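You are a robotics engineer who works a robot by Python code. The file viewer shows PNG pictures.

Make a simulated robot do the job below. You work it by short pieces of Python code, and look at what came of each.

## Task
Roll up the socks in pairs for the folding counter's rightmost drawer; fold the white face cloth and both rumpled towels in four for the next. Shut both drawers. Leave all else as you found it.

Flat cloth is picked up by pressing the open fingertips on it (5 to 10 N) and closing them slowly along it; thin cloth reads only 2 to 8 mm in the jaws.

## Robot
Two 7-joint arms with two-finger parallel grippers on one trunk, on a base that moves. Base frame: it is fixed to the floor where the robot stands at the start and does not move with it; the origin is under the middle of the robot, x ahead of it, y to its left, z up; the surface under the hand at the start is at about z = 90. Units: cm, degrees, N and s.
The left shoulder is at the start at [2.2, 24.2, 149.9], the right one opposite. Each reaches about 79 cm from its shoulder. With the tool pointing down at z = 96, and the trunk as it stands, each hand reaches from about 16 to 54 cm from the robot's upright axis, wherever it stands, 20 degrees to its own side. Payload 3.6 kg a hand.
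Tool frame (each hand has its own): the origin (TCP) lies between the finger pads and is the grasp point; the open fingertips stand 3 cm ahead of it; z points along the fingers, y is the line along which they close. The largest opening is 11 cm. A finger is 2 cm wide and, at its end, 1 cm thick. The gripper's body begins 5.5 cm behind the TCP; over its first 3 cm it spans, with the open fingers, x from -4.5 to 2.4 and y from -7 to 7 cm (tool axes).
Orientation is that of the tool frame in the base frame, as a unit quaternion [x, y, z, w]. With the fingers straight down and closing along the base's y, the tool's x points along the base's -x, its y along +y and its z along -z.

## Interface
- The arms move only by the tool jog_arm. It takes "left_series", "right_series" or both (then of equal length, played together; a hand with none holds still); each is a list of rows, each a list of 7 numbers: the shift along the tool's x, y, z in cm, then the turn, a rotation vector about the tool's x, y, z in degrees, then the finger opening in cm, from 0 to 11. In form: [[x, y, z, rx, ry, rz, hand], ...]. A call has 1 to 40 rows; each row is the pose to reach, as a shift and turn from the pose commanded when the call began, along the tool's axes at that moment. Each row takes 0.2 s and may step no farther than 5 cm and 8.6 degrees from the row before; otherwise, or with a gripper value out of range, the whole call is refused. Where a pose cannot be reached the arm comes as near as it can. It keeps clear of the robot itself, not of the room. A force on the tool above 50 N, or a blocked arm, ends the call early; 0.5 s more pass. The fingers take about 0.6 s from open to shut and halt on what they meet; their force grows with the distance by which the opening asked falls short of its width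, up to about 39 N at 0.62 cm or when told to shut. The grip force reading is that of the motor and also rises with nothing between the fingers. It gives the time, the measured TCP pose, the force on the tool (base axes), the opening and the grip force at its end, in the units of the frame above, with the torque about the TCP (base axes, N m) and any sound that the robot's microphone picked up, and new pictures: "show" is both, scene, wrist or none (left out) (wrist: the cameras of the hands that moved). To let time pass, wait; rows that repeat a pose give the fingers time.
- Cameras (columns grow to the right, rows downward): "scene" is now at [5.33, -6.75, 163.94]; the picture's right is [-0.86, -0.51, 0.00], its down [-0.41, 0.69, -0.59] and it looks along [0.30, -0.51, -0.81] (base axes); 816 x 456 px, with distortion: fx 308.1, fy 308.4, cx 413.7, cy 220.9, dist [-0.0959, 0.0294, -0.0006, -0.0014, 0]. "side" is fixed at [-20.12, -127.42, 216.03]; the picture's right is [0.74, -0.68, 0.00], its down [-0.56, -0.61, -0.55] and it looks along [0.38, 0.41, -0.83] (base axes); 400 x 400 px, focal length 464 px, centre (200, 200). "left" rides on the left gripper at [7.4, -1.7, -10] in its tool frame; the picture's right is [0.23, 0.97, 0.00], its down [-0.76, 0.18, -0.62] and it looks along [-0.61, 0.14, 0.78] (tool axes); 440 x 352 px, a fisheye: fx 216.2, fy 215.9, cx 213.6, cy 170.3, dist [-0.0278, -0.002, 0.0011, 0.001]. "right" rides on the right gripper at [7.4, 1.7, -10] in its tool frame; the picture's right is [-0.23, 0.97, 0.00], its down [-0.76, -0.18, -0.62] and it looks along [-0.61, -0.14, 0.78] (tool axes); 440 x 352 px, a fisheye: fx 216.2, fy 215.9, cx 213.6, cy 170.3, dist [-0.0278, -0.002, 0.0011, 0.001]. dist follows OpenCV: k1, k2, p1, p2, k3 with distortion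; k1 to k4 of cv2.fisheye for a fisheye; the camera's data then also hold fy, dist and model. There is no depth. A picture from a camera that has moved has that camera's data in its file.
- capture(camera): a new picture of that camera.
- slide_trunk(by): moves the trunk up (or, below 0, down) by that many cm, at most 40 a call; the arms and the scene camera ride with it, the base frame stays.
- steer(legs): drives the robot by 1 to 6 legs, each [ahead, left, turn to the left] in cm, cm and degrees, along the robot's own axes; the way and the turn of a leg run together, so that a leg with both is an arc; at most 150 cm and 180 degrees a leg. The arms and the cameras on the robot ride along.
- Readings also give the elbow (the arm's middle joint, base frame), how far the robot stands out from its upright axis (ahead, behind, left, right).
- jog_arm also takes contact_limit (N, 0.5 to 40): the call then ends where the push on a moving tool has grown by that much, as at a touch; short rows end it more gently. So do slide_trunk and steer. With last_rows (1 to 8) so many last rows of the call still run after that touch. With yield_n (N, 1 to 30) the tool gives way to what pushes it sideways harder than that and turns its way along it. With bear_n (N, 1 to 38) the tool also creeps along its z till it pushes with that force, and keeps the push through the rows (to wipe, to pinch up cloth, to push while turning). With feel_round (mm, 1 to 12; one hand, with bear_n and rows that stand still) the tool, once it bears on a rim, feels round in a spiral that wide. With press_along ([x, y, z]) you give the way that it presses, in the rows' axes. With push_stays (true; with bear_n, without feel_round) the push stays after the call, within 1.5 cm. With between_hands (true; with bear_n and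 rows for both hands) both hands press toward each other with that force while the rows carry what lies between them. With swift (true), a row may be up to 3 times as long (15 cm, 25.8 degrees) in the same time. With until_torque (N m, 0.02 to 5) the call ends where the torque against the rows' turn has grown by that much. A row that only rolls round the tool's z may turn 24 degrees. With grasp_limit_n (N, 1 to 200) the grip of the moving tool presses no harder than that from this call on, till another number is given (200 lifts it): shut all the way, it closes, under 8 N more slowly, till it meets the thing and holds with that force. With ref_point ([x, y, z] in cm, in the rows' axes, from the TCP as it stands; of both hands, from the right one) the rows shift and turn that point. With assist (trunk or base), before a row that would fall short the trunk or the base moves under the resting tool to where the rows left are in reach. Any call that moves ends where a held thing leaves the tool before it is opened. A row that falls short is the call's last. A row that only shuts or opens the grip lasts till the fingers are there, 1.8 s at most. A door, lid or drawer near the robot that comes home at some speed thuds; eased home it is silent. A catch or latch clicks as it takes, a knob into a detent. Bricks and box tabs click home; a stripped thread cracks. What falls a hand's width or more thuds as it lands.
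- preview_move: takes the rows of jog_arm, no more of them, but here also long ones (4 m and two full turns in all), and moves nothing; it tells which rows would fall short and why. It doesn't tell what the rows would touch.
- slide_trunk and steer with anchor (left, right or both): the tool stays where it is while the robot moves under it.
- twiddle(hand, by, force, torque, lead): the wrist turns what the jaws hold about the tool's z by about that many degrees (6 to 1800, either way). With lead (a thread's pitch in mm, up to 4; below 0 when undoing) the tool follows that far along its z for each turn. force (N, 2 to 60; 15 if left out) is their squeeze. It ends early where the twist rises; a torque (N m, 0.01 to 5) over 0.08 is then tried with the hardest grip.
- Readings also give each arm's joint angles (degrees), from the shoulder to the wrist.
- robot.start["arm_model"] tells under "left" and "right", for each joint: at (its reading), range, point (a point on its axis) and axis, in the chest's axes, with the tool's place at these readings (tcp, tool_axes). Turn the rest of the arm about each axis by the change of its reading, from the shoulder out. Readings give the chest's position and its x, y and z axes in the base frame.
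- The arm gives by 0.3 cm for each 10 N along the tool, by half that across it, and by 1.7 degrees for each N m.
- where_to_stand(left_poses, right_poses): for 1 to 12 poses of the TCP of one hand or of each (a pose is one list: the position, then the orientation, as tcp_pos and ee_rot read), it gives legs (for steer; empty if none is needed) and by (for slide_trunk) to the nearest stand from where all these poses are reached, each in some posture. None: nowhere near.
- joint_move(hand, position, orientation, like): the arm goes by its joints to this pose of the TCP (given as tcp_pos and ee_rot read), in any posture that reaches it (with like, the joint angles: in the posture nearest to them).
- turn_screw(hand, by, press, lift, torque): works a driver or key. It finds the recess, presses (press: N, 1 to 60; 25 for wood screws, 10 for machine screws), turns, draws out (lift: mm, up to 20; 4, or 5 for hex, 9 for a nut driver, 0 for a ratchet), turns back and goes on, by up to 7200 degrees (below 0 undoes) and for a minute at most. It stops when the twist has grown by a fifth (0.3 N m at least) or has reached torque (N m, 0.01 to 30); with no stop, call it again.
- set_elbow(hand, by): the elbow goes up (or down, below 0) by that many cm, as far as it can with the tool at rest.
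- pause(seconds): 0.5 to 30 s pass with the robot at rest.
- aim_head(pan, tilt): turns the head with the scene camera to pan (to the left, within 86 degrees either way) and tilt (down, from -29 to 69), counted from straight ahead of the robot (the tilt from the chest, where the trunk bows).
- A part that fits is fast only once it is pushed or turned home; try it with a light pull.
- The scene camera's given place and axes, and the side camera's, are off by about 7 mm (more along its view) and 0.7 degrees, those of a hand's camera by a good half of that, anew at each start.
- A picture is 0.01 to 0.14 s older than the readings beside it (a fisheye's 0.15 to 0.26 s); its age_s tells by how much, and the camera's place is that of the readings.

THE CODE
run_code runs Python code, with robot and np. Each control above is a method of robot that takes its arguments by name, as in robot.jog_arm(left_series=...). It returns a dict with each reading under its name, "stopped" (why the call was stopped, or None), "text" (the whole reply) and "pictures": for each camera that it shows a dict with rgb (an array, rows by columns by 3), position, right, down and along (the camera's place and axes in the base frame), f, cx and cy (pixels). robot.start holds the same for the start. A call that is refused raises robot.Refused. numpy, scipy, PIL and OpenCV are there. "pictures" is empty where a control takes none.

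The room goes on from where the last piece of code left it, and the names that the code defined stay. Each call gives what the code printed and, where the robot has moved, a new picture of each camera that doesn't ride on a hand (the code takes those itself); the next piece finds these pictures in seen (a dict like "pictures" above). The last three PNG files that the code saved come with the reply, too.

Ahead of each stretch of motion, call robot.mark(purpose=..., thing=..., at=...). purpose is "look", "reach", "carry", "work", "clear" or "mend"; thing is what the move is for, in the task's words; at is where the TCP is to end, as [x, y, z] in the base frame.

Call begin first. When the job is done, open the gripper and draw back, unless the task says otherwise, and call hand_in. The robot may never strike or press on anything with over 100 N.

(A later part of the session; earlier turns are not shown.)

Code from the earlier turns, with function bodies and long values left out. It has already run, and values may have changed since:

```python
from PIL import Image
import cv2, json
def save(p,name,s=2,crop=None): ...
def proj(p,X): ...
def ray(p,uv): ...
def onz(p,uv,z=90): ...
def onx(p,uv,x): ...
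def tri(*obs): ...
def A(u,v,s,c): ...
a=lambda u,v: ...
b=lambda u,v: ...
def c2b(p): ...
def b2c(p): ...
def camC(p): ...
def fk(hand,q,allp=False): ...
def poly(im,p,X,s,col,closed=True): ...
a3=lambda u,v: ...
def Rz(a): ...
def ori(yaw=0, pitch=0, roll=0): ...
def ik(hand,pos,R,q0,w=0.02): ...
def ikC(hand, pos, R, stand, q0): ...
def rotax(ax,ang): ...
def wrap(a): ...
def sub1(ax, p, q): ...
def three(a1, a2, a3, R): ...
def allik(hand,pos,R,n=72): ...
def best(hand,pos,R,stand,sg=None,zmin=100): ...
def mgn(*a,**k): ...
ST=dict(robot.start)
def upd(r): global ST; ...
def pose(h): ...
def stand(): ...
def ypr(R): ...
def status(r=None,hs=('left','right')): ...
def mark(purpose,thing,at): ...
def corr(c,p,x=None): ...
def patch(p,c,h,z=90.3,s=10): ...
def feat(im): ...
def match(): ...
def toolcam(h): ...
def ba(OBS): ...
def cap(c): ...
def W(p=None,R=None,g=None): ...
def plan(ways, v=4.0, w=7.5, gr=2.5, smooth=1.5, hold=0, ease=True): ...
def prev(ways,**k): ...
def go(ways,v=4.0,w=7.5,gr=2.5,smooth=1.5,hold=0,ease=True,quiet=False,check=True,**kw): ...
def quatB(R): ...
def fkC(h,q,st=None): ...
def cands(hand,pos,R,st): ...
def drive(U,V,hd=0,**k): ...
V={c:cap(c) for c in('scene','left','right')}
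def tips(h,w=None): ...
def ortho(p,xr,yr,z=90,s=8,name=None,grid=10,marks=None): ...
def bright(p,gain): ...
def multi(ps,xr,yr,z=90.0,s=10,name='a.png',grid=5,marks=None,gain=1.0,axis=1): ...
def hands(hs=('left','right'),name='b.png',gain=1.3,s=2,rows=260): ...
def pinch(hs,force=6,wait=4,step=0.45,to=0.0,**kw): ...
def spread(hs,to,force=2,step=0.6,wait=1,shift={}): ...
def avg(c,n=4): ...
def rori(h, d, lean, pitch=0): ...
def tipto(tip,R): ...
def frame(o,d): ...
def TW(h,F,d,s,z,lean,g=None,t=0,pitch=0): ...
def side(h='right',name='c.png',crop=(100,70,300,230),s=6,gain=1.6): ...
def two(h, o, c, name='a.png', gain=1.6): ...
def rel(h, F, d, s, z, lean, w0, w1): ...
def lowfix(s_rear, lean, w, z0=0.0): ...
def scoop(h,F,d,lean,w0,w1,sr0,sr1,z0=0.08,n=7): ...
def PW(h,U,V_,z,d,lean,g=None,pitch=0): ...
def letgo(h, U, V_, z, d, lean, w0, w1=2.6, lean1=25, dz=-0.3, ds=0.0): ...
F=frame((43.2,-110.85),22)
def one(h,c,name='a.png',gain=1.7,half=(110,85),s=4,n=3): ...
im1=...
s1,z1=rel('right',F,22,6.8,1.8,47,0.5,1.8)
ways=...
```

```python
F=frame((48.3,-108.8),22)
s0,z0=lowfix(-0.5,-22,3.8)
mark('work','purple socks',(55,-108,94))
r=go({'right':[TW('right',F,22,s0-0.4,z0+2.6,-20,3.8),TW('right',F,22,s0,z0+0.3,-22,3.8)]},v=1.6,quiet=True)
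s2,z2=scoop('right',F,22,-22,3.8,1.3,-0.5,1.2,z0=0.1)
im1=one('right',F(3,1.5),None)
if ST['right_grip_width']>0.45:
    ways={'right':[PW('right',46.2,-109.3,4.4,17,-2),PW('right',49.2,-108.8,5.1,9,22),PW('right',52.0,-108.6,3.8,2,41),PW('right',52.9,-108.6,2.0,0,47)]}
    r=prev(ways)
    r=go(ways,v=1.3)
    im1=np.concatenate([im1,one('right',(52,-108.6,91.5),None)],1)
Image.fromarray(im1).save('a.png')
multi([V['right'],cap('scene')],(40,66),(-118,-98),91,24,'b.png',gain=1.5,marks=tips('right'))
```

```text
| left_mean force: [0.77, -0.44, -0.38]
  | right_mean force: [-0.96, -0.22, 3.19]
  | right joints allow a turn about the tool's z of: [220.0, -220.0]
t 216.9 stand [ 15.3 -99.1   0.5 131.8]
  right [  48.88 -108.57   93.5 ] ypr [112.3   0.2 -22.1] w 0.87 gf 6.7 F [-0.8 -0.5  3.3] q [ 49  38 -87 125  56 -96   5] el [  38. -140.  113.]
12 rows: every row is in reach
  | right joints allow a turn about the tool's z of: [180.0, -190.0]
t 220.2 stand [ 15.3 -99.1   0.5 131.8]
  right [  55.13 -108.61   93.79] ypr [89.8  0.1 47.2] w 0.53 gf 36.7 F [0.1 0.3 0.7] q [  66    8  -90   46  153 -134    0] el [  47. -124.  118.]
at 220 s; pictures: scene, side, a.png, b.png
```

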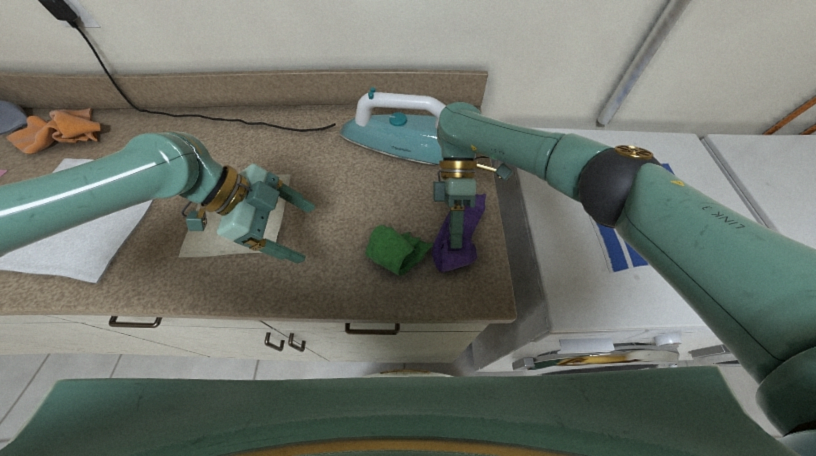

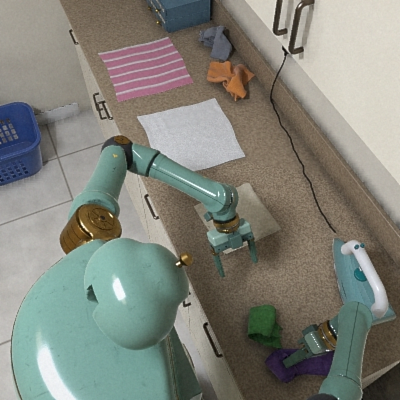

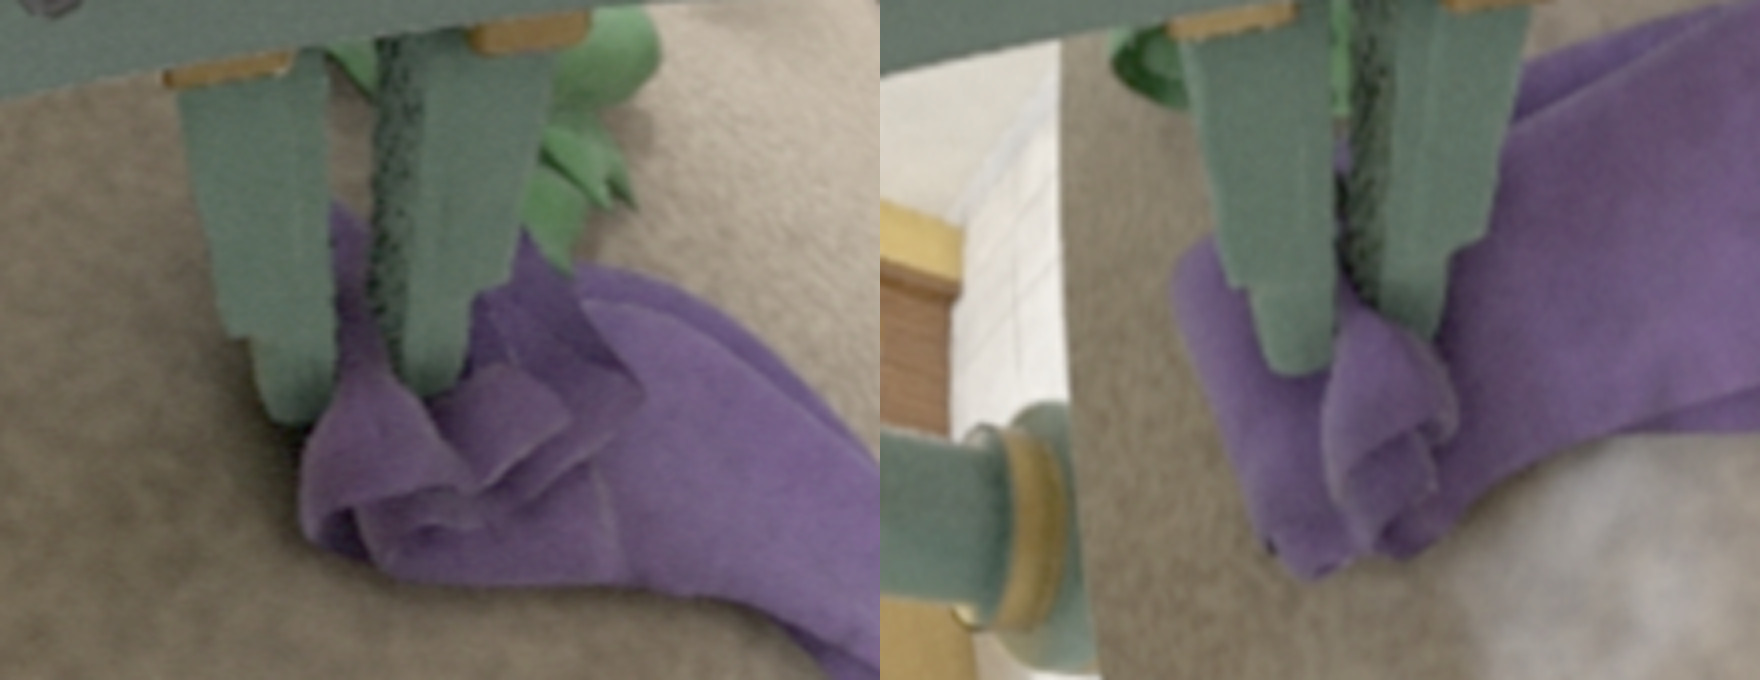

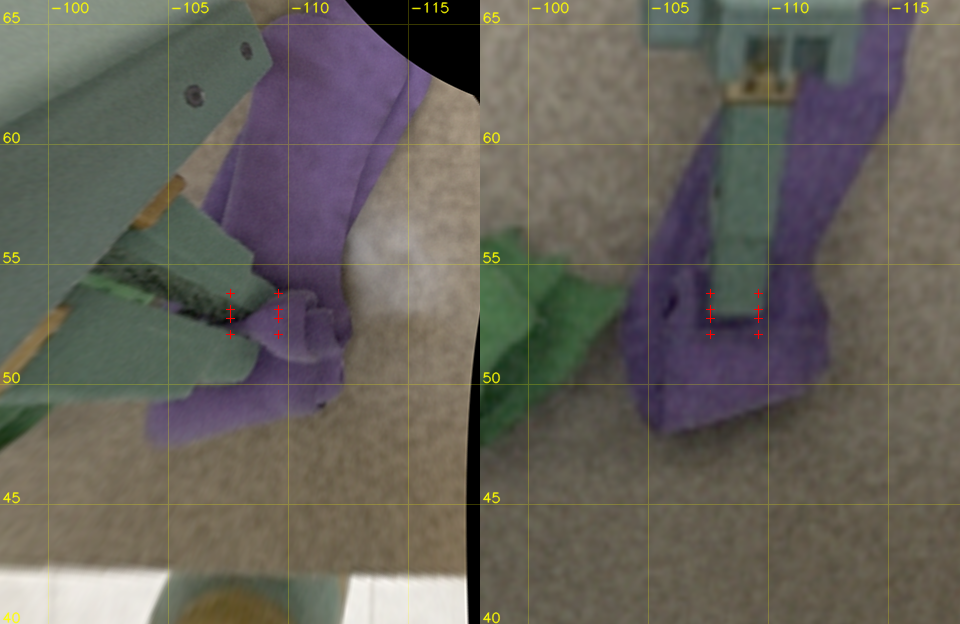

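```python
r=go({'right':[PW('right',52.3,-108.5,1.9,-3,47)]},v=0.5,w=4,quiet=True)
F,s_,z_=letgo('right',52.3,-108.5,1.9,-3,47,0.55,w1=2.8,lean1=20,dz=-0.2,ds=0.1)
r=go({'right':[TW('right',F,-3,s_+0.9,z_+2.6,18),TW('right',F,-3,-1.0,6.0,-8,5.2)]},v=1.3)
two('right','left',(52,-108,91.5))
multi([V['right'],cap('scene')],(40,70),(-120,-98),91.3,22,'b.png',gain=1.5,marks=tips('right'))
```

```text
| right joints allow a turn about the tool's z of: [130.0, -200.0]
t 225.1 stand [ 15.3 -99.1   0.5 131.9]
  right [  50.9  -108.37   98.76] ypr [86.8 -0.1 -8.1] w 5.32 gf 0.1 F [-0.1  0.1 -0.1] q [  67   32  -90  119   90 -108   36] el [  45. -137.  120.]
at 225 s; pictures: scene, side, a.png, b.png
```

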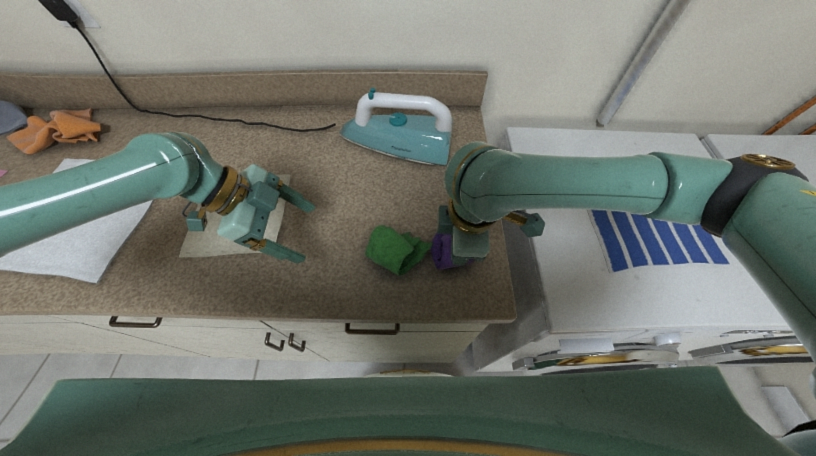

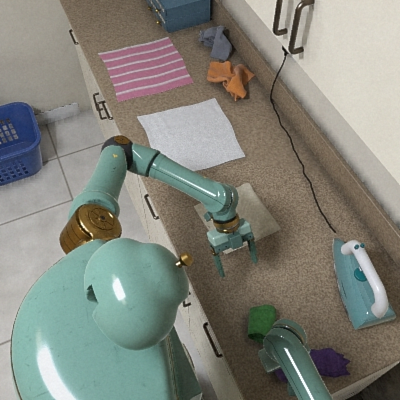

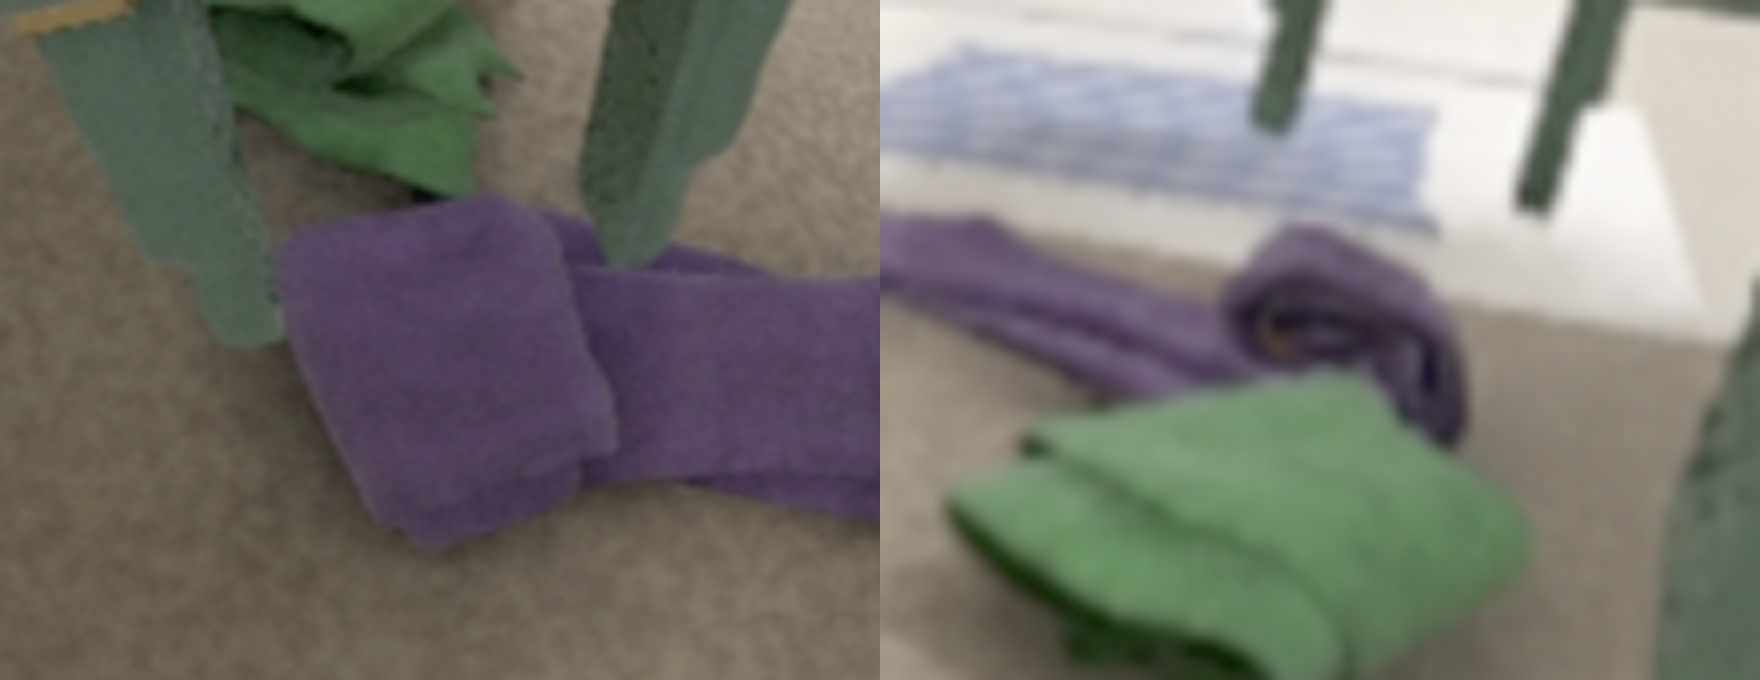

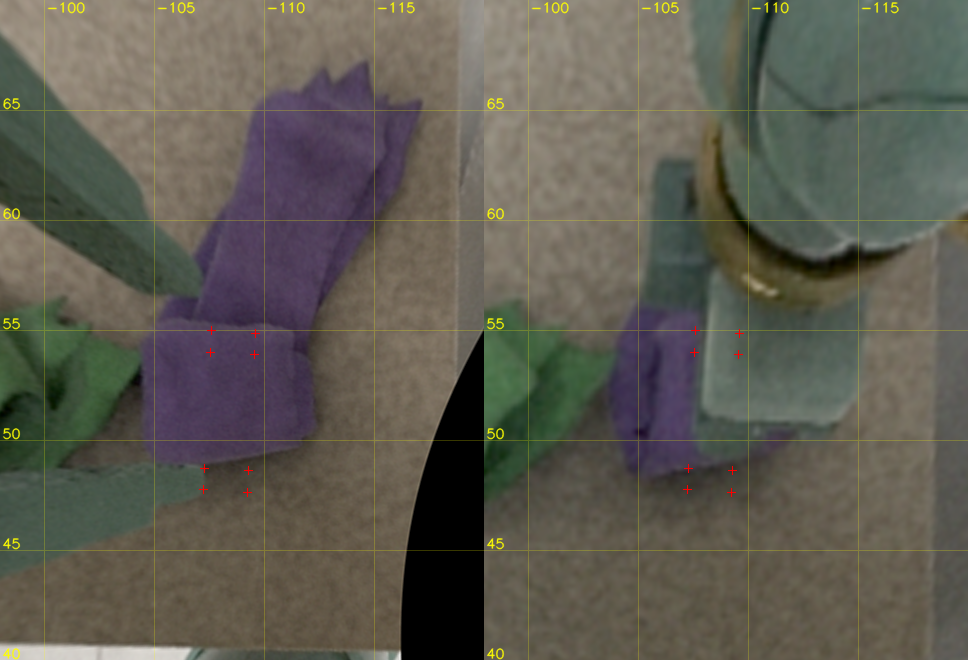

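```python
F=frame((49.1,-108.2),3)
s0,z0=lowfix(-0.6,-30,5.4)
mark('work','purple socks',(56.5,-110.2,94))
r=go({'right':[TW('right',F,3,s0-0.8,z0+2.6,-28,5.4),TW('right',F,3,s0,z0+0.25,-30,5.4)]},v=1.5,quiet=True)
s2,z2=scoop('right',F,3,-30,5.4,1.6,-0.6,1.5,z0=0.15)
im1=one('right',F(3,1.5),None)
if ST['right_grip_width']>0.55:
    ways={'right':[PW('right',49.2,-107.8,4.2,-3,-5),PW('right',51.8,-108.5,4.8,-13,22),PW('right',53.8,-109.3,3.6,-21,41),PW('right',54.4,-109.6,2.15,-23,47)]}
    r=prev(ways)
    r=go(ways,v=1.3)
    im1=np.concatenate([im1,one('right',(53.5,-109.3,91.5),None)],1)
Image.fromarray(im1).save('a.png')
multi([V['right'],cap('scene')],(42,68),(-119,-99),91,24,'b.png',gain=1.5,marks=tips('right'))
```

```text
| left_mean force: [0.84, -0.29, -0.45]
  | right_mean force: [0.35, -0.52, 4.14]
  | right joints allow a turn about the tool's z of: [200.0, -240.0]
t 229.3 stand [ 15.3 -99.1   0.5 131.9]
  right [  49.82 -108.16   93.59] ypr [ 93.1   0.1 -30.2] w 0.9 gf 32.7 F [ 0.7 -0.4  4.3] q [  57   32 -100  124   51 -105   39] el [  41. -137.  115.]
13 rows: every row is in reach
  | right joints allow a turn about the tool's z of: [170.0, -210.0]
t 232.3 stand [ 15.3 -99.1   0.5 131.9]
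  right [  56.38 -110.55   93.91] ypr [66.8  0.1 47.6] w 0.84 gf 30.9 F [1.  0.6 1.7] q [  64   18  -84   53  151 -120    6] el [  46. -130.  117.]
at 233 s; pictures: scene, side, a.png, b.png
```

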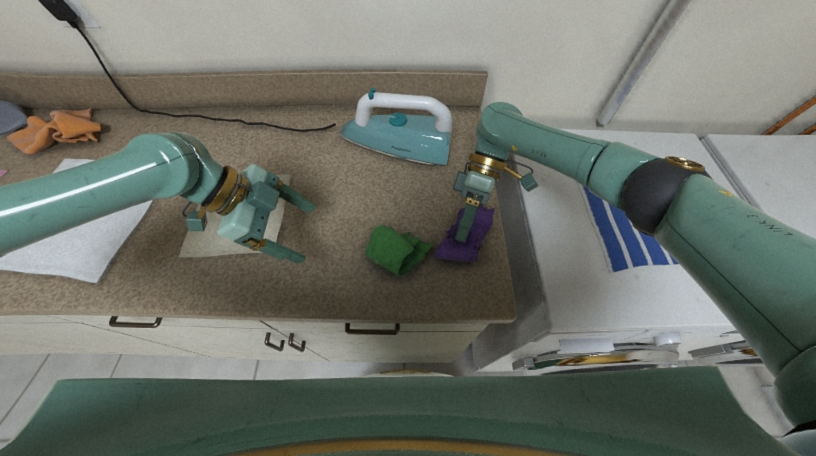

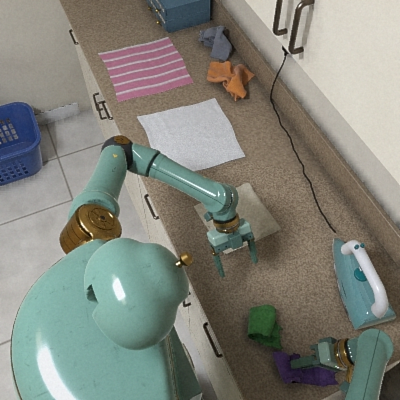

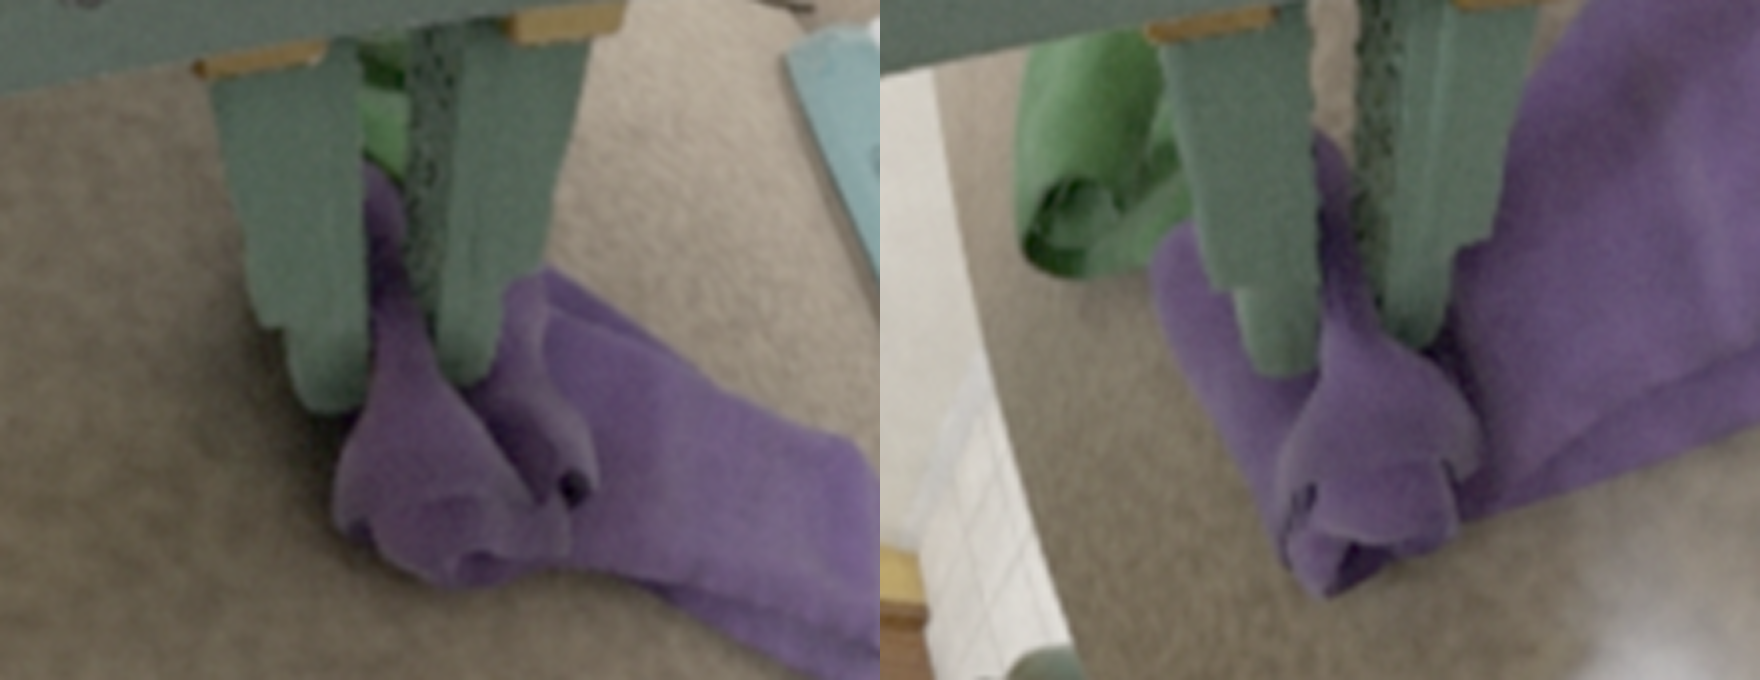

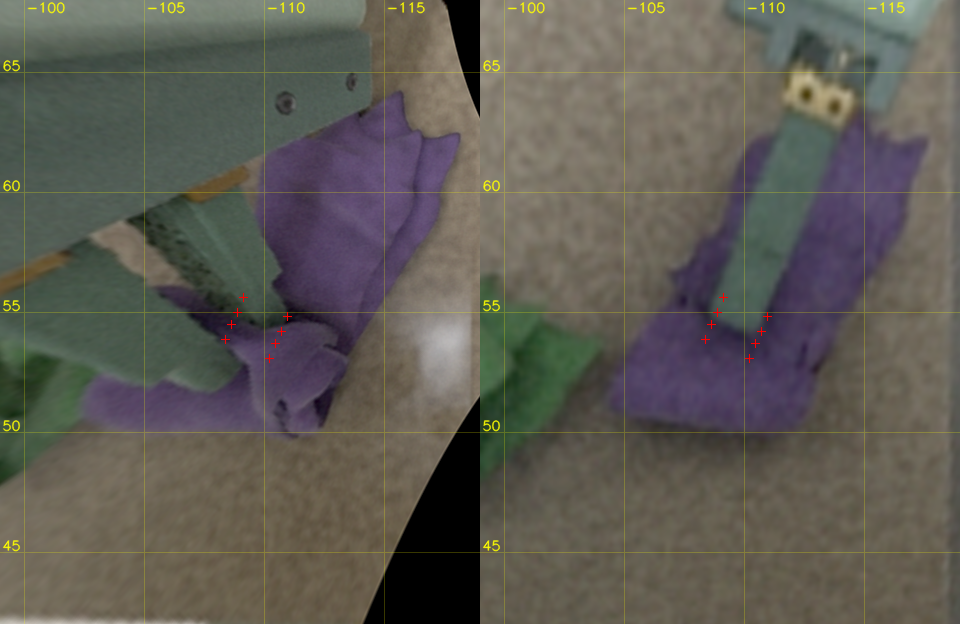

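```python
r=go({'right':[PW('right',53.9,-109.4,2.2,-25,47)]},v=0.5,w=4,quiet=True)
F,s_,z_=letgo('right',53.9,-109.4,2.2,-25,47,0.85,w1=3.2,lean1=22,dz=-0.15,ds=0.1)
r=go({'right':[TW('right',F,-25,s_+0.9,z_+2.8,20),TW('right',F,-20,-1.0,6.3,-8,5.6)]},v=1.3)
two('right','left',(53,-109,91.5))
multi([V['right'],cap('scene')],(42,68),(-120,-98),91.5,24,'b.png',gain=1.5,marks=tips('right'))
```

```text
| right joints allow a turn about the tool's z of: [120.0, -220.0]
t 237.7 stand [ 15.3 -99.1   0.5 131.9]
  right [  52.67 -108.86   99.19] ypr [69.8  0.1 -7.6] w 5.68 gf 0.0 F [-0.1 -0.   0. ] q [  74   31  -95  115   94 -104   50] el [  46. -136.  122.]
at 238 s; pictures: scene, side, a.png, b.png
```

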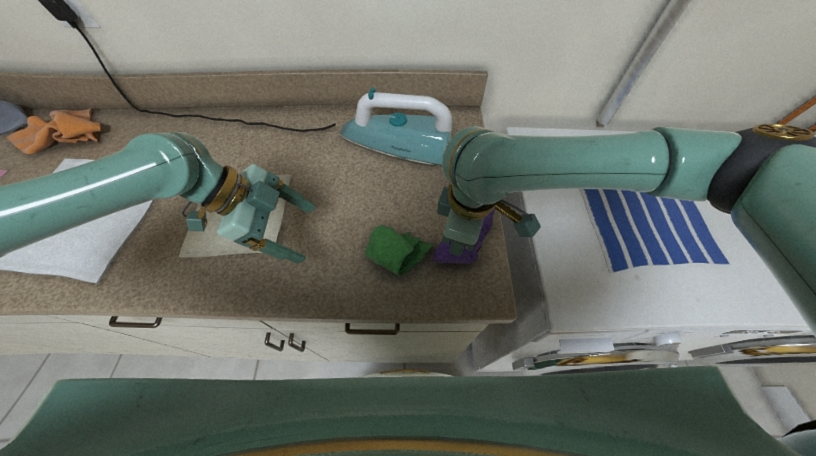

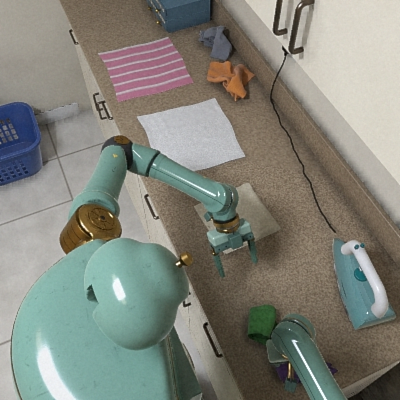

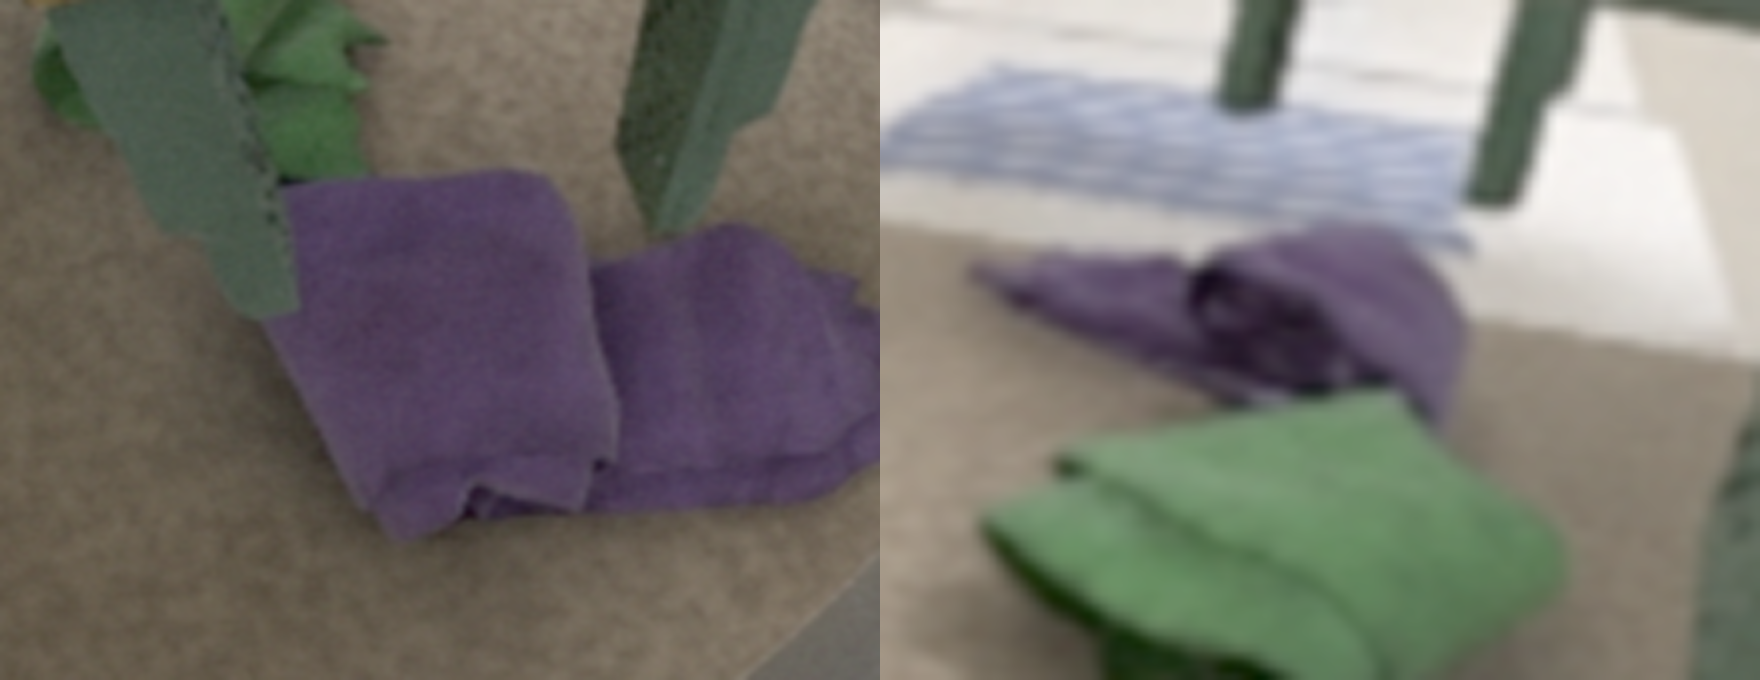

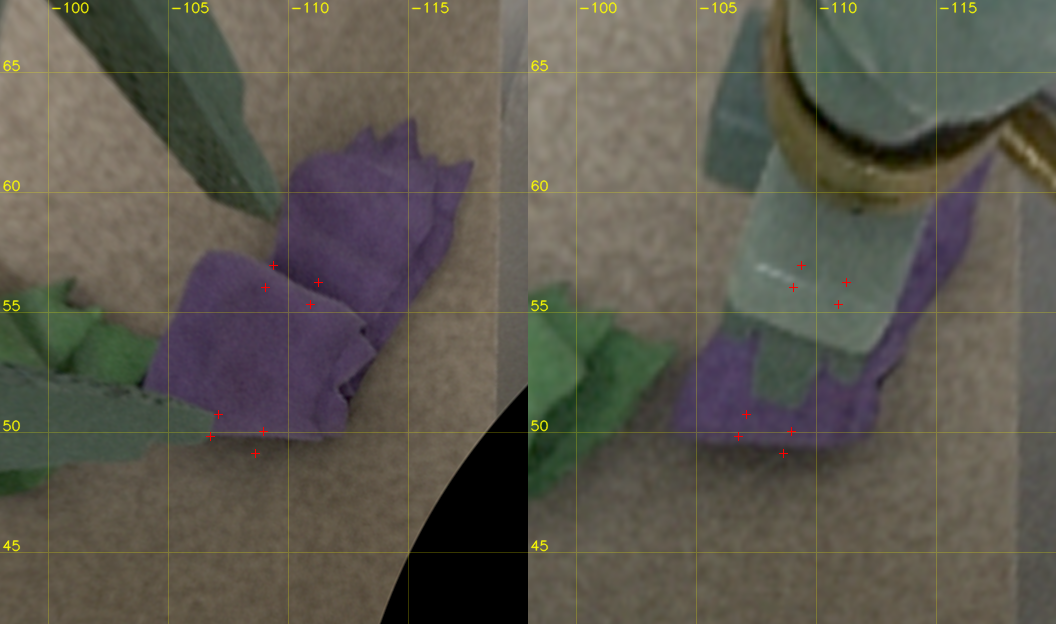

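```python
F=frame((49.8,-108.2),-8)
s0,z0=lowfix(-0.6,-30,5.6)
mark('work','purple socks',(57.2,-112.2,94))
r=go({'right':[TW('right',F,-8,s0-0.8,z0+2.6,-28,5.6),TW('right',F,-8,s0,z0+0.25,-30,5.6)]},v=1.5,quiet=True)
s2,z2=scoop('right',F,-8,-30,5.6,1.6,-0.6,1.6,z0=0.2)
im1=one('right',F(3,1.5),None)
if ST['right_grip_width']>0.6:
    ways={'right':[PW('right',50.4,-107.6,4.4,-14,-5),PW('right',53.0,-109.0,5.1,-25,22),PW('right',55.0,-110.4,4.0,-35,41),PW('right',55.5,-110.9,2.5,-38,47)]}
    r=prev(ways)
    r=go(ways,v=1.3)
    im1=np.concatenate([im1,one('right',(54.5,-110.3,91.5),None)],1)
Image.fromarray(im1).save('a.png')
multi([V['right'],cap('scene')],(42,68),(-119,-99),91.5,24,'b.png',gain=1.5,marks=tips('right'))
```

```text
| left_mean force: [0.76, -0.33, -0.51]
  | right_mean force: [-0.61, -0.2, 4.31]
  | right joints allow a turn about the tool's z of: [190.0, -250.0]
t 242.5 stand [ 15.3 -99.1   0.5 131.9]
  right [  50.55 -108.3    93.67] ypr [ 82.1  -0.1 -30.5] w 0.9 gf 27.2 F [-0.2 -0.5  4.1] q [  66   27 -108  121   59 -109   58] el [  45. -135.  118.]
13 rows: every row is in reach
  | right joints allow a turn about the tool's z of: [170.0, -220.0]
t 245.8 stand [ 15.3 -99.1   0.5 131.9]
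  right [  57.3  -112.27   94.2 ] ypr [52.2 -0.1 47.8] w 0.78 gf 23.4 F [0.6 0.1 1.5] q [  64   26  -85   59  150 -107    8] el [  45. -134.  118.]
at 246 s; pictures: scene, side, a.png, b.png
```

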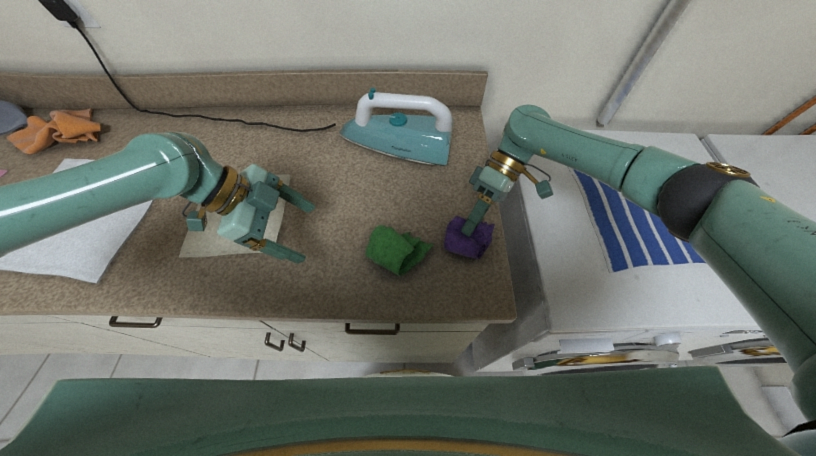

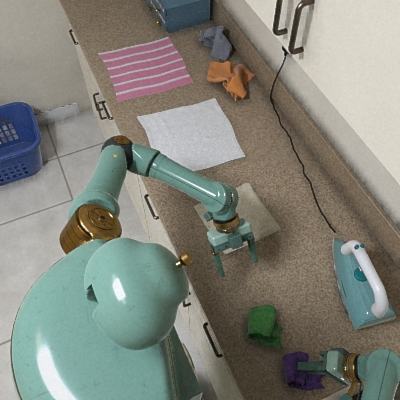

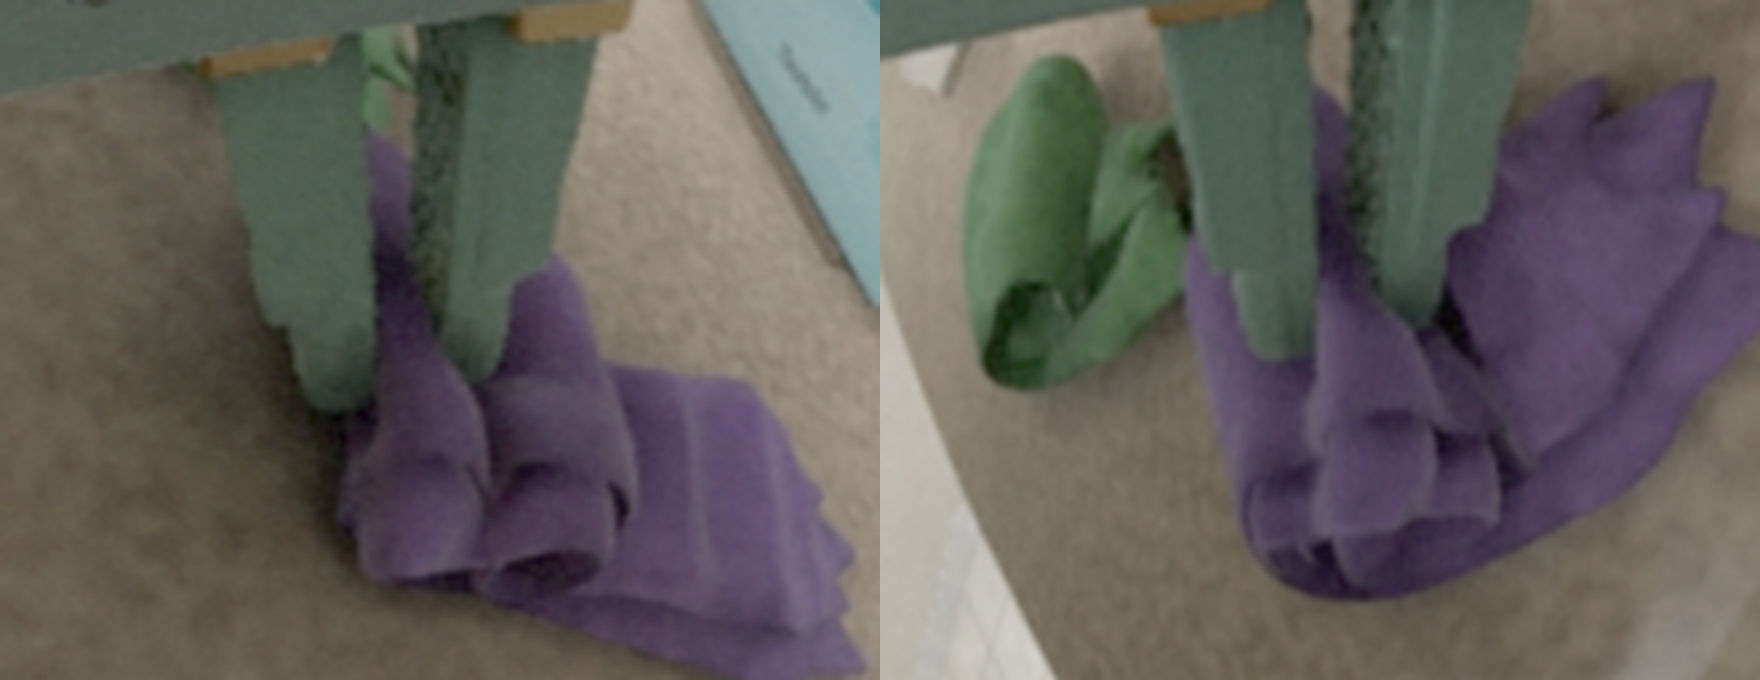

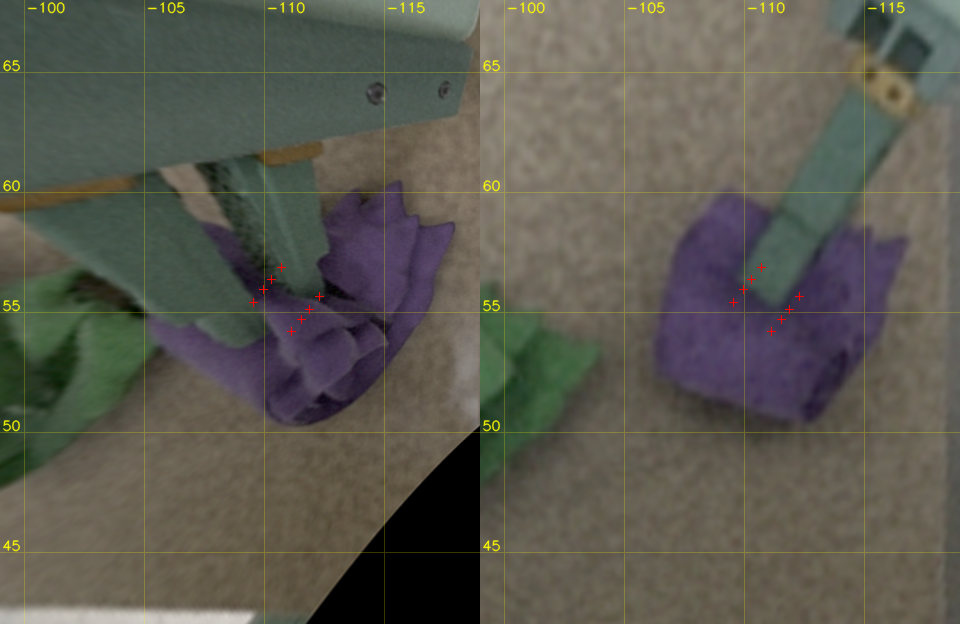

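```python
F,s_,z_=letgo('right',55.5,-110.9,2.5,-38,47,0.8,w1=3.4,lean1=22,dz=-0.15,ds=0.1)
mark('clear','purple socks',(50,-110,104))
r=go({'right':[TW('right',F,-38,s_+0.9,z_+3,20),PW('right',52,-110,10,-30,0,6.5)]},v=1.8)
two('right','left',(54,-110,92))
multi([V['right'],cap('scene')],(42,66),(-120,-88),92,22,'b.png',gain=1.5)
save(np.concatenate([bright(V[h],1.4)['rgb'] for h in('left','right')],1),'c.png',2)
```

```text
| right joints allow a turn about the tool's z of: [120.0, -230.0]
t 249.7 stand [ 15.3 -99.1   0.5 131.9]
  right [  51.91 -110.12  102.79] ypr [60.2  0.2 -0.1] w 6.5 gf 0.1 F [-0.2  0.   0.2] q [ 82  34 -97 117 106 -99  54] el [  46. -138.  126.]
at 250 s; pictures: scene, side, a.png, b.png, c.png
```

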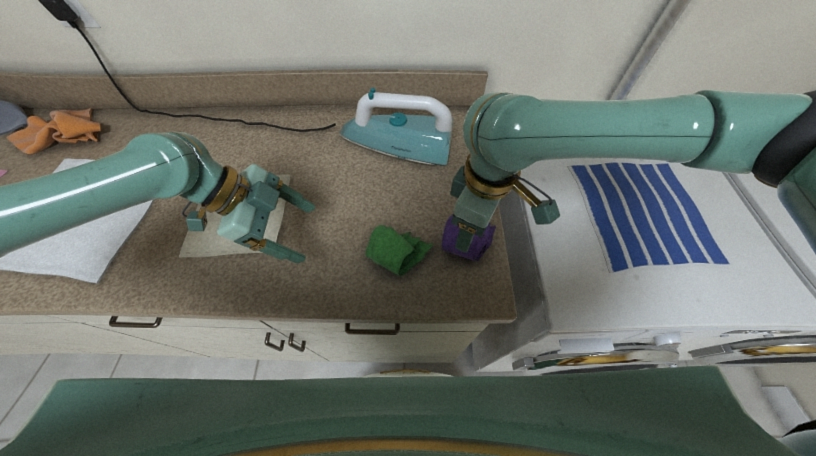

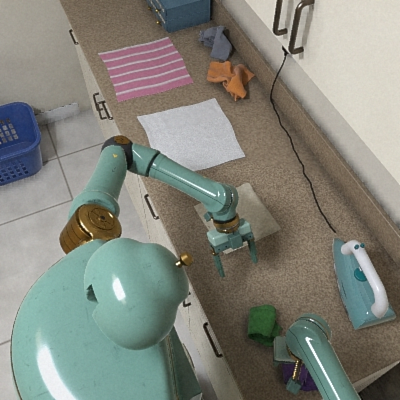

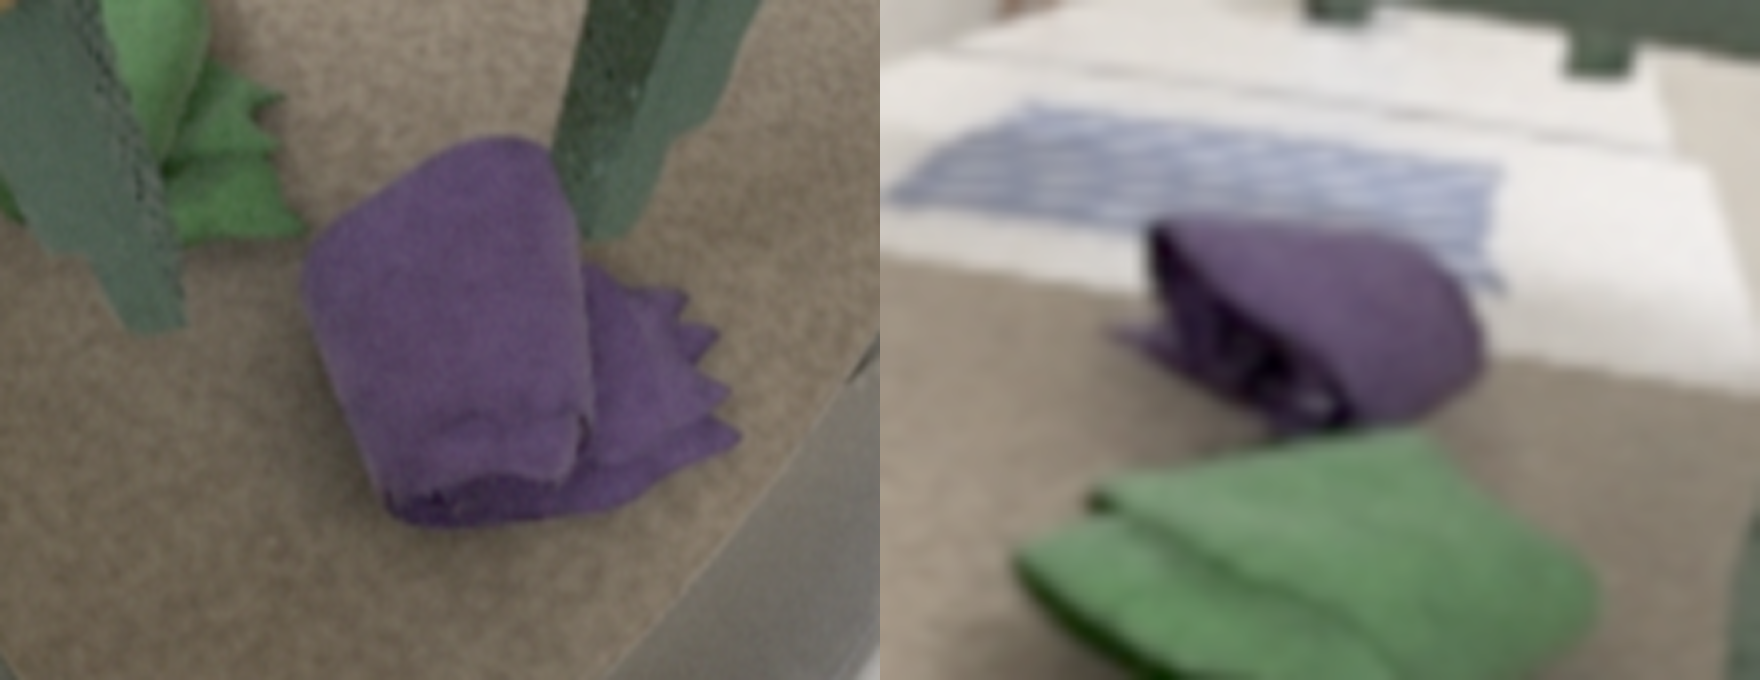

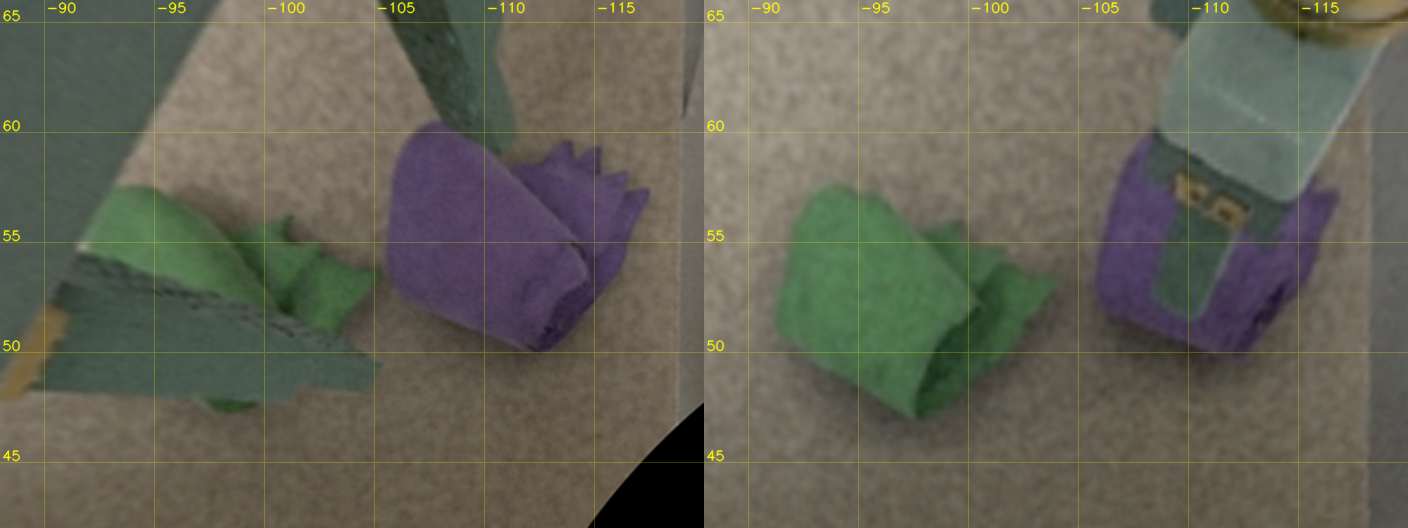

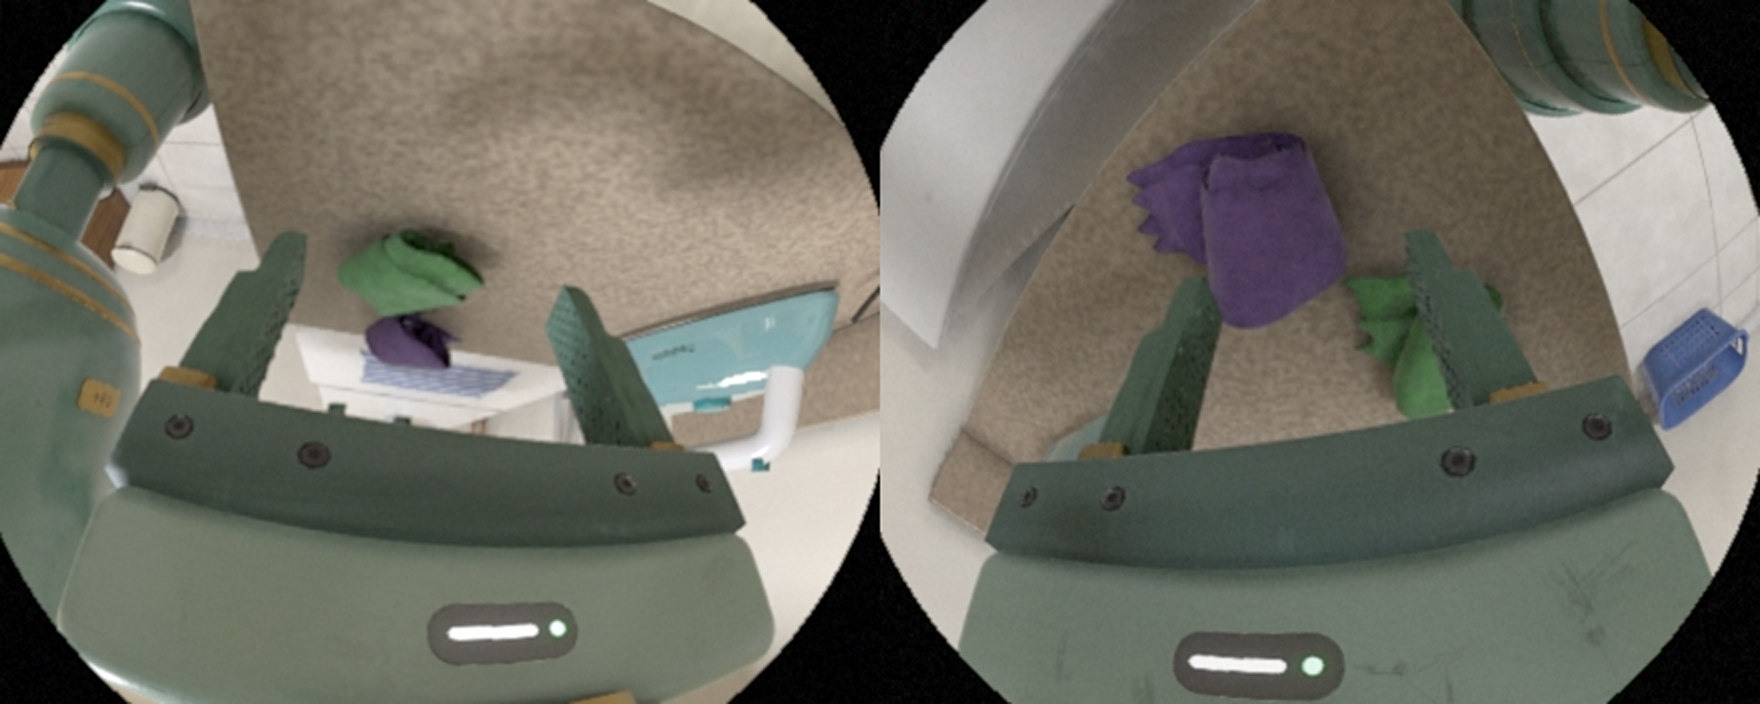

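```python
def colrad(p,uv):
    s=stand();d=ray(p,uv)[0];o=p['position'];c=np.array(s[:2])
    t=(c-o[:2])@d[:2]/(d[:2]@d[:2]);X=o+t*d;return round(float(np.linalg.norm(X[:2]-c)),1),round(float(X[2]),1),(X[:2]-c).round(1)
for uv in[(206,100),(170,130),(140,172),(118,188),(85,235),(135,320),(140,365),(125,420),(15,200),(30,135),(42,90),(68,45)]:
    print(uv,colrad(V['left'],A(*uv,2,(0,0))))
def hori(pitch,yaw=0,flip=1):
    # fingers point ahead and down by pitch, closing in the upright plane
    return Rz(yaw)@rori('left' if flip==1 else 'right',0,-(90-pitch))
print(hori(25)[:,2],hori(25)[:,1],hori(25)[:,0])
for st in[(4,-106,0,132),(4,-99,0,132),(2,-112,0,132),(4,-80,0,132),(4,-74,0,132)]:
    print(st)
    for h,fl in(('left',1),('right',-1)):
        for pit in(25,35):
            R=hori(pit,0,fl);print('  ',h,pit,[mgn(h,tipto((U,-92.1,81.2),R),R,st,-1,zmin=0) for U in(40,30,20,16)])
    R=rori('right',-40,-20);print('   rolls',mgn('right',tipto((52,-95,91),R),R,st,-1),mgn('right',tipto((55,-110,91),R),R,st,-1))
```

```text
(206, 100) (10.6, 67.4, array([ 8.6, -6.1]))
(170, 130) (8.4, 73.6, array([ 6.6, -5.2]))
(140, 172) (7.6, 80.3, array([ 5.9, -4.8]))
(118, 188) (6.1, 83.2, array([ 4.6, -4. ]))
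(85, 235) (4.8, 89.5, array([ 3.6, -3.3]))
(135, 320) (13.4, 96.2, array([11.4, -7. ]))
(140, 365) (15.2, 100.3, array([13.2, -7.4]))
(125, 420) (14.8, 105.8, array([12.8, -7.4]))
(15, 200) (4.6, 89.6, array([-2.7,  3.7]))
(30, 135) (6.9, 83.1, array([-3.8,  5.8]))
(42, 90) (9.0, 78.4, array([-4.5,  7.8]))
(68, 45) (10.1, 72.2, array([-4.9,  8.9]))
[ 0.91  0.   -0.42] [0.42 0.   0.91] [-0.  1.  0.]
(4, -106, 0, 132)
   left 25 [49, 44, 44, 46]
   left 35 [43, 36, 35, 37]
   right 25 [2, 6, 5, 4]
   right 35 [6, 9, 9, 8]
   rolls -1 26
(4, -99, 0, 132)
   left 25 [44, 45, 45, 45]
   left 35 [46, 42, 41, 43]
   right 25 [19, 21, 21, 20]
   right 35 [21, 23, 23, 23]
   rolls 13 38
(2, -112, 0, 132)
   left 25 [49, 42, 41, 42]
   left 35 [42, 34, 32, 33]
   right 25 [-1, -1, -1, -1]
   right 35 [-1, -1, -1, -1]
   rolls -1 10
(4, -80, 0, 132)
   left 25 [7, 10, 10, 9]
   left 35 [10, 12, 13, 12]
   right 25 [51, 45, 46, 48]
   right 35 [44, 37, 37, 38]
   rolls 48 58
(4, -74, 0, 132)
   left 25 [-1, -1, -1, -1]
   left 35 [-1, -1, -1, -1]
   right 25 [47, 42, 42, 44]
   right 35 [41, 34, 33, 35]
   rolls 52 59
at 250 s; pictures: none, as the robot has not moved
```

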